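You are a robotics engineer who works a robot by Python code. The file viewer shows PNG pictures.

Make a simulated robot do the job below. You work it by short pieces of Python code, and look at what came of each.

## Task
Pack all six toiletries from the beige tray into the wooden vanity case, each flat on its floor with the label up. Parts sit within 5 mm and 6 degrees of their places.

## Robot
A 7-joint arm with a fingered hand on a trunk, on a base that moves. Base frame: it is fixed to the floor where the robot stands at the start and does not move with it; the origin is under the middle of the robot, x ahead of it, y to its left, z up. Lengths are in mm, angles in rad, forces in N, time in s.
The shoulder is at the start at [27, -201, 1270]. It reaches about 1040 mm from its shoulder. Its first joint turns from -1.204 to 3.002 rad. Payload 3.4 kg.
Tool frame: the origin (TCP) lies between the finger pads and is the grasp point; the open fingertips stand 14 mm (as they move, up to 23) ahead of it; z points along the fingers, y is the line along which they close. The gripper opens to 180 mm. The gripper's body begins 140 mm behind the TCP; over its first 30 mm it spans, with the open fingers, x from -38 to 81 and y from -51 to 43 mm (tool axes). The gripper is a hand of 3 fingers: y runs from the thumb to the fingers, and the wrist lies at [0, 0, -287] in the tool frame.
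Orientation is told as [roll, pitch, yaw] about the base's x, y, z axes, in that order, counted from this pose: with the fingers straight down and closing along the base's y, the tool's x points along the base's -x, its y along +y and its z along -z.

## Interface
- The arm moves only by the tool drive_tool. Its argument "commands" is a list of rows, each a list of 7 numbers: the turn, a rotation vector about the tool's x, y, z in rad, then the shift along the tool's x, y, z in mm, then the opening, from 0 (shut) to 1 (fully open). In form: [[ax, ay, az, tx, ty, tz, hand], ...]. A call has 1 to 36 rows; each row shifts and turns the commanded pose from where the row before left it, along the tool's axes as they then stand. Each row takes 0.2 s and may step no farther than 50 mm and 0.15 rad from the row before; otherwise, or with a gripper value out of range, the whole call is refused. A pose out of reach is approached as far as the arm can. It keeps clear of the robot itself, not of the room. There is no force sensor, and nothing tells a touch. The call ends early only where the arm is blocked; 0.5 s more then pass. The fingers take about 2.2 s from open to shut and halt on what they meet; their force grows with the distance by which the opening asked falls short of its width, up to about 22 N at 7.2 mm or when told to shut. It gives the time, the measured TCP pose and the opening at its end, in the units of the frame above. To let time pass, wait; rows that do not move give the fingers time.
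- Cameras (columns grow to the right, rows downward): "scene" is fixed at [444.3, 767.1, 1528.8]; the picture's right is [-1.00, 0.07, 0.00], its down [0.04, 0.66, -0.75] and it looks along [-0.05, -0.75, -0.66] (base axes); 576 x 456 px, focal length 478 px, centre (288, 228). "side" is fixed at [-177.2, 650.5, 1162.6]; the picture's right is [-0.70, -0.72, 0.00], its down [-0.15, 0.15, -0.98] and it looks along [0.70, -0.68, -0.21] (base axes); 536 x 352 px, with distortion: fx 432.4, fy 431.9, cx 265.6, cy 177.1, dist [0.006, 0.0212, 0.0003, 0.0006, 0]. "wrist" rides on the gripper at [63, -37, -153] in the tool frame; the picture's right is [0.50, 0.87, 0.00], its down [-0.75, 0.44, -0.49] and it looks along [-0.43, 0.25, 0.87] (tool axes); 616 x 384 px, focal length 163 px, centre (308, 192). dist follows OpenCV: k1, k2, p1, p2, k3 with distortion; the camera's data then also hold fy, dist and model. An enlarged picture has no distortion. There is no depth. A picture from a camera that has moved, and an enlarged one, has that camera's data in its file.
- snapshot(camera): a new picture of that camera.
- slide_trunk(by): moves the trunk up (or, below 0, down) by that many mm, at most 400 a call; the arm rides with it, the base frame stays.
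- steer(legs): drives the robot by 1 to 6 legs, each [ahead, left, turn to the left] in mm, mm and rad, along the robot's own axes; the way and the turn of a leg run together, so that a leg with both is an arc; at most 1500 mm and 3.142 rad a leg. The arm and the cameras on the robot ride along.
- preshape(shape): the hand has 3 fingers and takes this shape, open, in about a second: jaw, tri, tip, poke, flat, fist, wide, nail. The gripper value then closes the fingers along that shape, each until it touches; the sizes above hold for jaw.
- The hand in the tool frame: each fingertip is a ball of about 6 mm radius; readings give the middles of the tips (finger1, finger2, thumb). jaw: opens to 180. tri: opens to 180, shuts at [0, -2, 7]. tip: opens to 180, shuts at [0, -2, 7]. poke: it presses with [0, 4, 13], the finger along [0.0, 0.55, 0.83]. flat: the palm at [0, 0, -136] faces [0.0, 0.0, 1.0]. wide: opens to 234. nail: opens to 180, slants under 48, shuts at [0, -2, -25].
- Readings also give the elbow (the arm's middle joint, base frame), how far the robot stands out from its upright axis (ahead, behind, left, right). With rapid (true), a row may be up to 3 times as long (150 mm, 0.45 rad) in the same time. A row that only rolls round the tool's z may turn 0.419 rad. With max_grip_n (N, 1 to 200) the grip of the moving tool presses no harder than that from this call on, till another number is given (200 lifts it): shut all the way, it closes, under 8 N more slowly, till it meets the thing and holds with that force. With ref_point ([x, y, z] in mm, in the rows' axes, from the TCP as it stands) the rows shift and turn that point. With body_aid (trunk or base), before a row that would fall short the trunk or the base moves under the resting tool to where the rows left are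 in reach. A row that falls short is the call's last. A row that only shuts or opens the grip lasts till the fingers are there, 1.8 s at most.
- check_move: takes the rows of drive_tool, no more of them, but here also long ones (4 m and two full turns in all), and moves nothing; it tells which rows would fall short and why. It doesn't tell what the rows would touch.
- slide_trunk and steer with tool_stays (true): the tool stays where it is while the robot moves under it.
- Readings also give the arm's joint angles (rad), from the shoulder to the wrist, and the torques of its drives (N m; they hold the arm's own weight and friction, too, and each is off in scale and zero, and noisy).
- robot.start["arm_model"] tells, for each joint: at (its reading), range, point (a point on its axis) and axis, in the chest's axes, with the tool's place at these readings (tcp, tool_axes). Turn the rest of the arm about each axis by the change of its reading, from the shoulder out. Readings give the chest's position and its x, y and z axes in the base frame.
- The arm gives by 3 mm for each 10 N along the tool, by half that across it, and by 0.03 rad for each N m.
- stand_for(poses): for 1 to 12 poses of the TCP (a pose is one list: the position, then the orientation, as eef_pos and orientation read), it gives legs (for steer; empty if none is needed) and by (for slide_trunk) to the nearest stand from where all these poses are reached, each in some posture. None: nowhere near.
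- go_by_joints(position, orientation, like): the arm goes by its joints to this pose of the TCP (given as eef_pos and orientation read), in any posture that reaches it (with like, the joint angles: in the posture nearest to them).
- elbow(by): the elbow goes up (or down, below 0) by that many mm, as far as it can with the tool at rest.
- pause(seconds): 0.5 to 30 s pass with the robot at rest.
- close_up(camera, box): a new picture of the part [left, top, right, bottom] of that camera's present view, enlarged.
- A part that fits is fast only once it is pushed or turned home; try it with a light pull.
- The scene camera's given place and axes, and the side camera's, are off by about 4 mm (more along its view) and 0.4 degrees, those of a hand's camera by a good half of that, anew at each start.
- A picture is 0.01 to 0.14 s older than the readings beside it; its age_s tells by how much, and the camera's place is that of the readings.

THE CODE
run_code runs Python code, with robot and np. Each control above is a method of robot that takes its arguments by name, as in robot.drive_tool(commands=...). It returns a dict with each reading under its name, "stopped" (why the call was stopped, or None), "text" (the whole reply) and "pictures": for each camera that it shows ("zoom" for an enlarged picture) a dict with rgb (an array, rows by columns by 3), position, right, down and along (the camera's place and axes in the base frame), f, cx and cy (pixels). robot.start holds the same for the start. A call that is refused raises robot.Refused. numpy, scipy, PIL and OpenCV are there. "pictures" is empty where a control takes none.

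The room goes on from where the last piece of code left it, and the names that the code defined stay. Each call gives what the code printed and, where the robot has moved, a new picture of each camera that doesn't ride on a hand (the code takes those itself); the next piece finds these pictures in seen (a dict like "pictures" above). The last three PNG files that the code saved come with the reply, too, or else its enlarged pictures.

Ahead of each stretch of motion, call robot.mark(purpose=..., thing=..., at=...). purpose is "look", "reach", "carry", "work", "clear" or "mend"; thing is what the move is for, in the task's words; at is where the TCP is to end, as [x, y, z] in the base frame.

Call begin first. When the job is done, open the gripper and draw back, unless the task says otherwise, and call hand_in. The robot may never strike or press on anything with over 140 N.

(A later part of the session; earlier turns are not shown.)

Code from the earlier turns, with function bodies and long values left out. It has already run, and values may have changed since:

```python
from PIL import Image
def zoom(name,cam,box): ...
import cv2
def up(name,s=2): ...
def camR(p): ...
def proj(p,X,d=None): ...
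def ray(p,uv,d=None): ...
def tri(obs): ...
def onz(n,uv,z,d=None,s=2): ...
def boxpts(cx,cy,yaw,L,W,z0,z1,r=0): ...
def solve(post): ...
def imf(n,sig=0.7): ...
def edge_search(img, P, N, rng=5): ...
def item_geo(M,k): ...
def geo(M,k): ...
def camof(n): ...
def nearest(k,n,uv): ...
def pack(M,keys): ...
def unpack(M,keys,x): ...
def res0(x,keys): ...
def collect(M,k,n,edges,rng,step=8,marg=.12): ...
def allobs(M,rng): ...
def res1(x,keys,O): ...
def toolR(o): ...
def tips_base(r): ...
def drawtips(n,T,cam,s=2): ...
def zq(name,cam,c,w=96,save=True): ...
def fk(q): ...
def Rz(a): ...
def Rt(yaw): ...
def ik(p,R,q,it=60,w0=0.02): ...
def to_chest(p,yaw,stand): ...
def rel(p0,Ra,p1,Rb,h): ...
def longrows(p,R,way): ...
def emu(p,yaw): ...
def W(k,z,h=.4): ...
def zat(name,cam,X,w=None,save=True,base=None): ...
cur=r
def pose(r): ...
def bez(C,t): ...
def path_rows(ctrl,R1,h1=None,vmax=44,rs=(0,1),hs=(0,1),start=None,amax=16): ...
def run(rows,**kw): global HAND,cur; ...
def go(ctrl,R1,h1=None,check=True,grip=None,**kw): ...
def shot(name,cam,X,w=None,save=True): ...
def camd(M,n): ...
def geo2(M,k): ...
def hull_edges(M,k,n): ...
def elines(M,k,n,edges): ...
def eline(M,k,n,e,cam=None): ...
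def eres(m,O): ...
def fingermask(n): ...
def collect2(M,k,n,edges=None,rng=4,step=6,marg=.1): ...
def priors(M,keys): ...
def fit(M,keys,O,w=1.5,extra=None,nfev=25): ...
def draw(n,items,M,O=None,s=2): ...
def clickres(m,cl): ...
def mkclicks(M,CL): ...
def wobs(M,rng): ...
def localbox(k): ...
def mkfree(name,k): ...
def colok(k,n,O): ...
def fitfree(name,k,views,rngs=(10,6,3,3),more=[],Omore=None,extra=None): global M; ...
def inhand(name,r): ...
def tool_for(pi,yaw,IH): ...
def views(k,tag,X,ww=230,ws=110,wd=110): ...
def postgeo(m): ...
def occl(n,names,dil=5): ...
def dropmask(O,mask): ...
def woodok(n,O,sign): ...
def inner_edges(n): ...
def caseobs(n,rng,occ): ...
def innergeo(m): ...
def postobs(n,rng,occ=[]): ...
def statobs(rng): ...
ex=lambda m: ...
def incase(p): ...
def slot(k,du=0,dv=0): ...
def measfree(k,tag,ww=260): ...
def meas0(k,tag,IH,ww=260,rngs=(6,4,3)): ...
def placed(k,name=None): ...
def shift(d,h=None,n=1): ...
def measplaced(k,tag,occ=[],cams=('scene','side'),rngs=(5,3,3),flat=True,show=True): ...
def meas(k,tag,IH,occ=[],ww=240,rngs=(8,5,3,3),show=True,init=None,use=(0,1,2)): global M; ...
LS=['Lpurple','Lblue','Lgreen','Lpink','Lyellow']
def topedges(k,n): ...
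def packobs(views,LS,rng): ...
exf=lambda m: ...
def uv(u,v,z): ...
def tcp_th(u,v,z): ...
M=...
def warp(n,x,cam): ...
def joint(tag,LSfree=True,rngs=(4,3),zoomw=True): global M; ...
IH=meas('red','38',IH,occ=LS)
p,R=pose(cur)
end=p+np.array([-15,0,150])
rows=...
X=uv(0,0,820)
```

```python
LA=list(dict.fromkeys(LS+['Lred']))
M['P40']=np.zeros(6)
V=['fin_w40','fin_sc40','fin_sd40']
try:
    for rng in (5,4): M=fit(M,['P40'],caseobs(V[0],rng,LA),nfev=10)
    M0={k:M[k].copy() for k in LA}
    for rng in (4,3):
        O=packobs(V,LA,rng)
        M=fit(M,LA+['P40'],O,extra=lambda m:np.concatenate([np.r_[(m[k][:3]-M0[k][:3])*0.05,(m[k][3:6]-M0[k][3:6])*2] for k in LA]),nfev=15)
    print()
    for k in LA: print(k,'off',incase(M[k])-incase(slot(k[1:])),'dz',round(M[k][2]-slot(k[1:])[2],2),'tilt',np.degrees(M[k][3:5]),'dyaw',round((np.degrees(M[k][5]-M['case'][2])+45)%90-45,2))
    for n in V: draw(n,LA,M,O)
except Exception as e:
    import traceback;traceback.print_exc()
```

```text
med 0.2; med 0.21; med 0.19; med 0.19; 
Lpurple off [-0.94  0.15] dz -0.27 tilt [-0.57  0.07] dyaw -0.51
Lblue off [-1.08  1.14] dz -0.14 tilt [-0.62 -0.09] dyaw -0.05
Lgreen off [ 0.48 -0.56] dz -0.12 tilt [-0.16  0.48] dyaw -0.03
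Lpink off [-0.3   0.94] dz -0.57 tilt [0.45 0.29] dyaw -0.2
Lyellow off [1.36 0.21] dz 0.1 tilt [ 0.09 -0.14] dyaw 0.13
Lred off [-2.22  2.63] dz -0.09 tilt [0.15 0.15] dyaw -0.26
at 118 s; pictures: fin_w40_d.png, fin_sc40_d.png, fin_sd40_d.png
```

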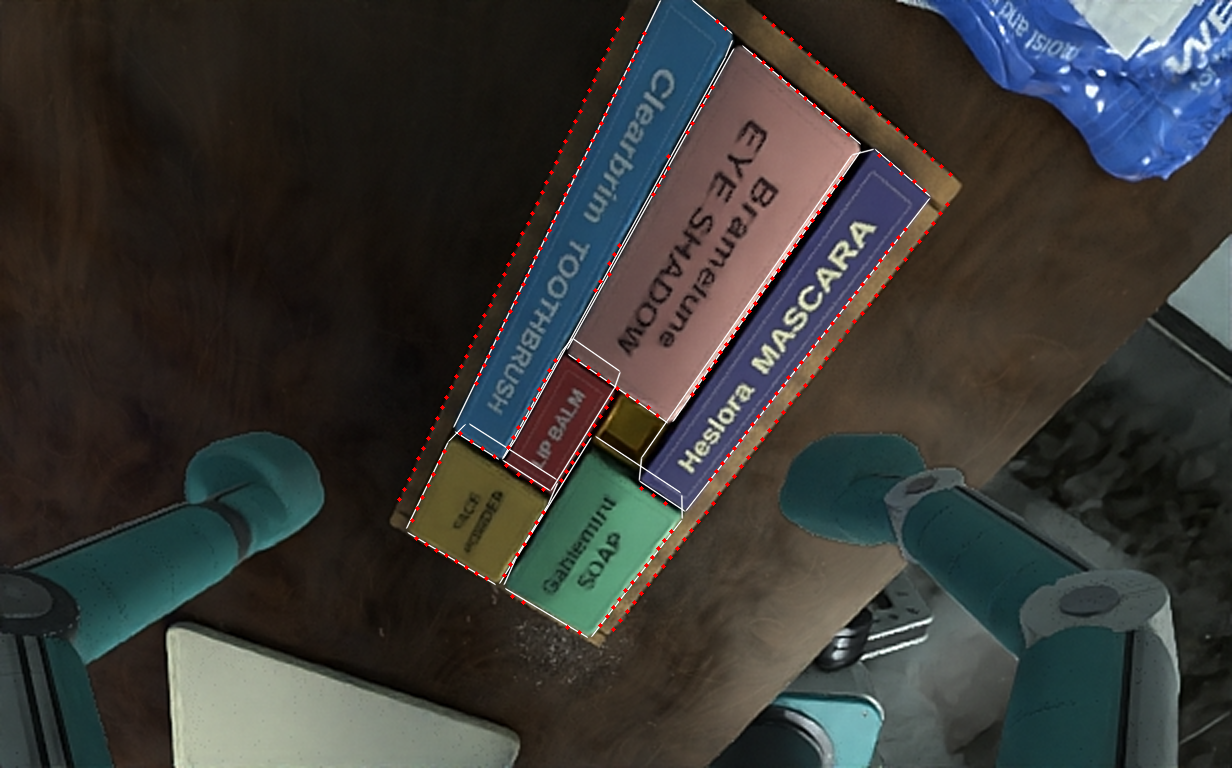

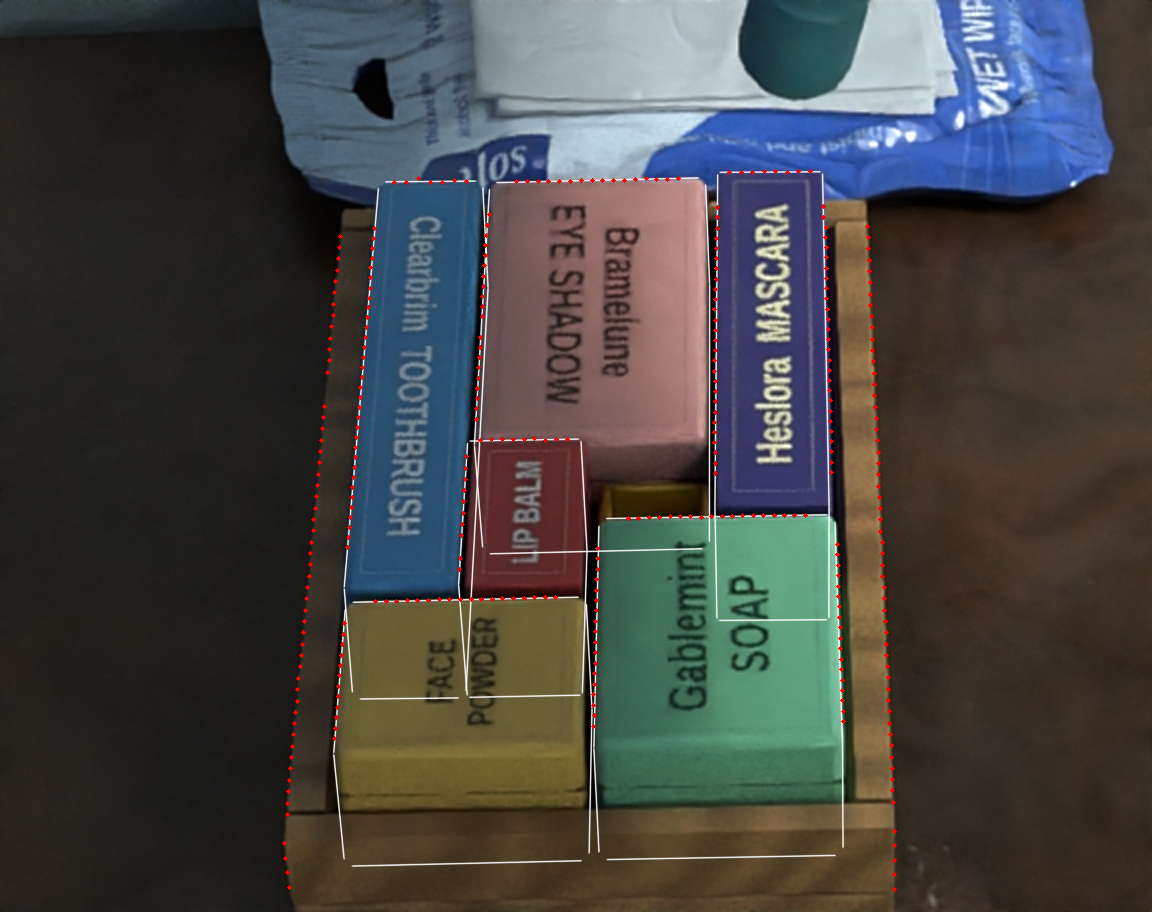

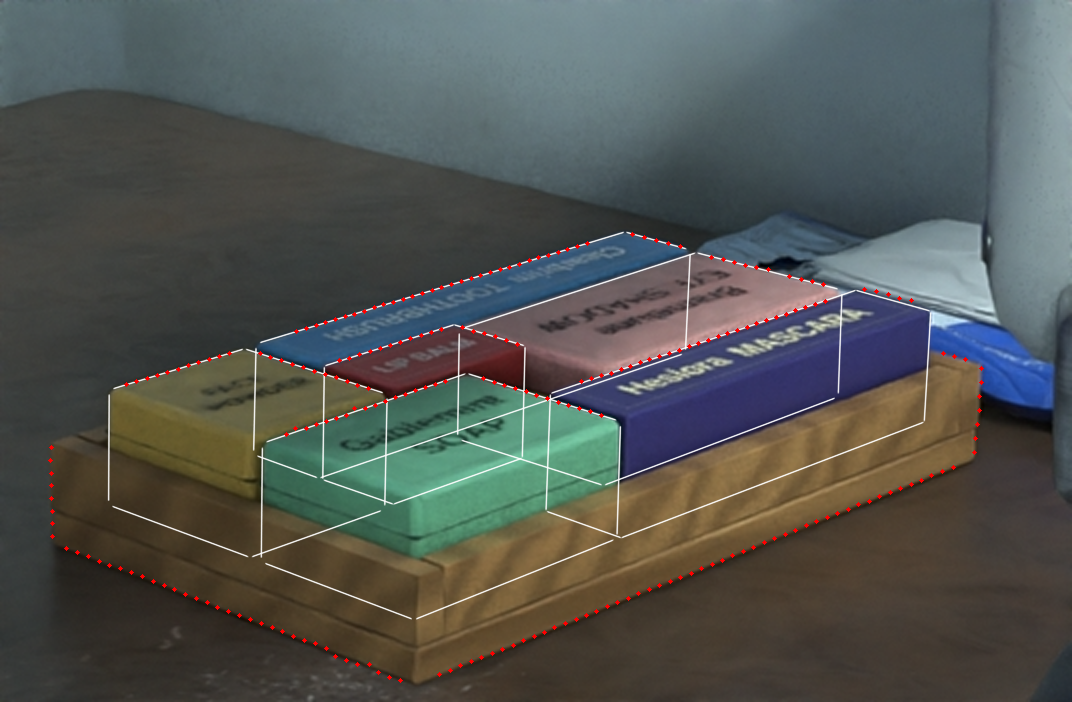

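```python
a=robot.start['pictures']['scene']['rgb'];b=robot.snapshot(camera='scene')['pictures']['scene']['rgb']
im=np.hstack([a[110:456,100:400],b[110:456,100:400]])
Image.fromarray(cv2.resize(im,None,fx=2.5,fy=2.5,interpolation=cv2.INTER_CUBIC)).save('cmp_final.png')
```

```text
at 118 s; pictures: cmp_final.png
```

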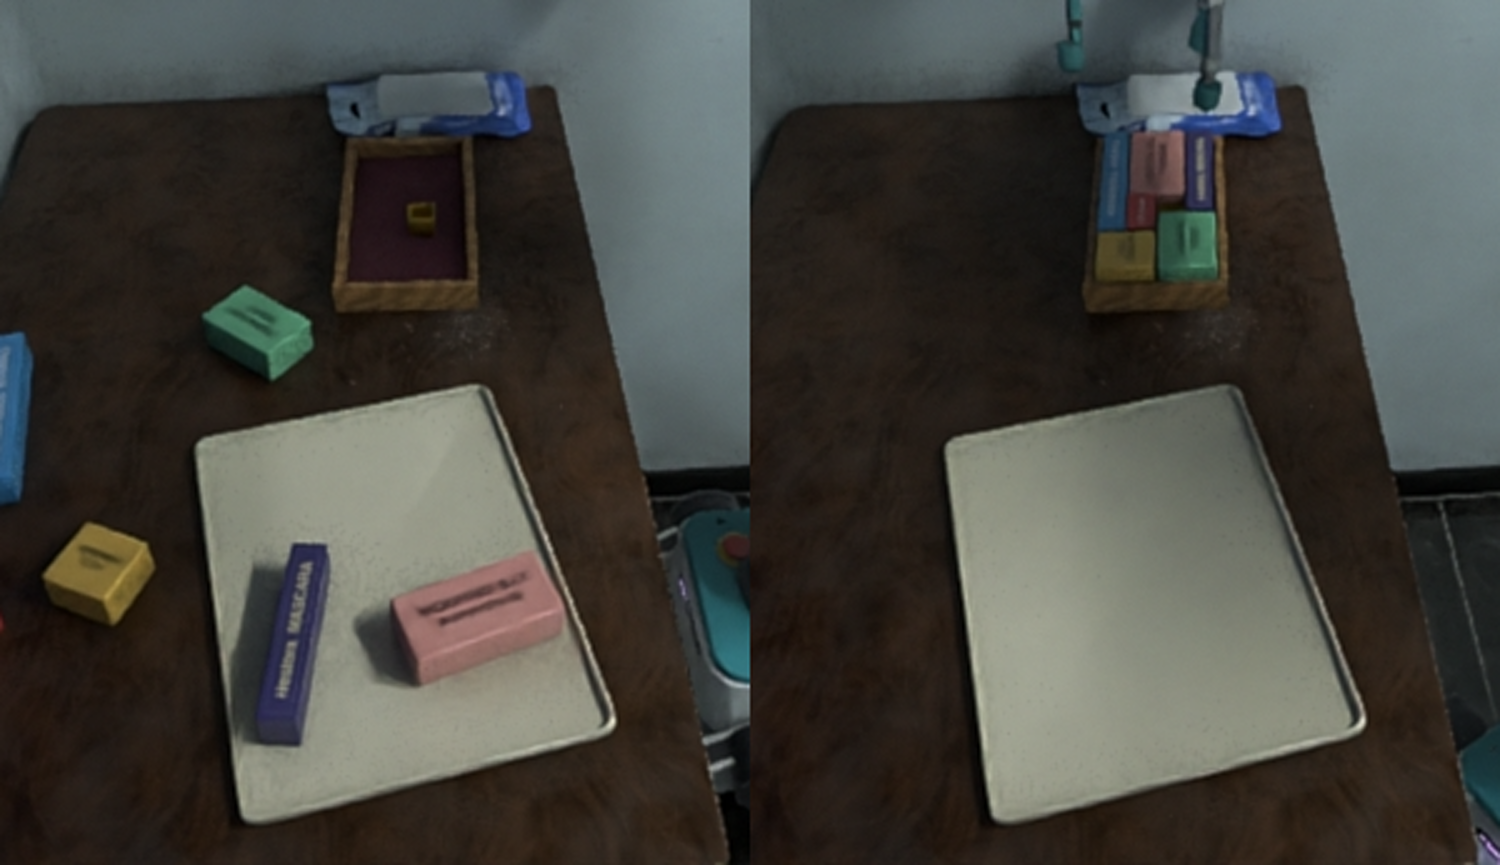

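Request:
hand_in()

```text
Handed in.
```

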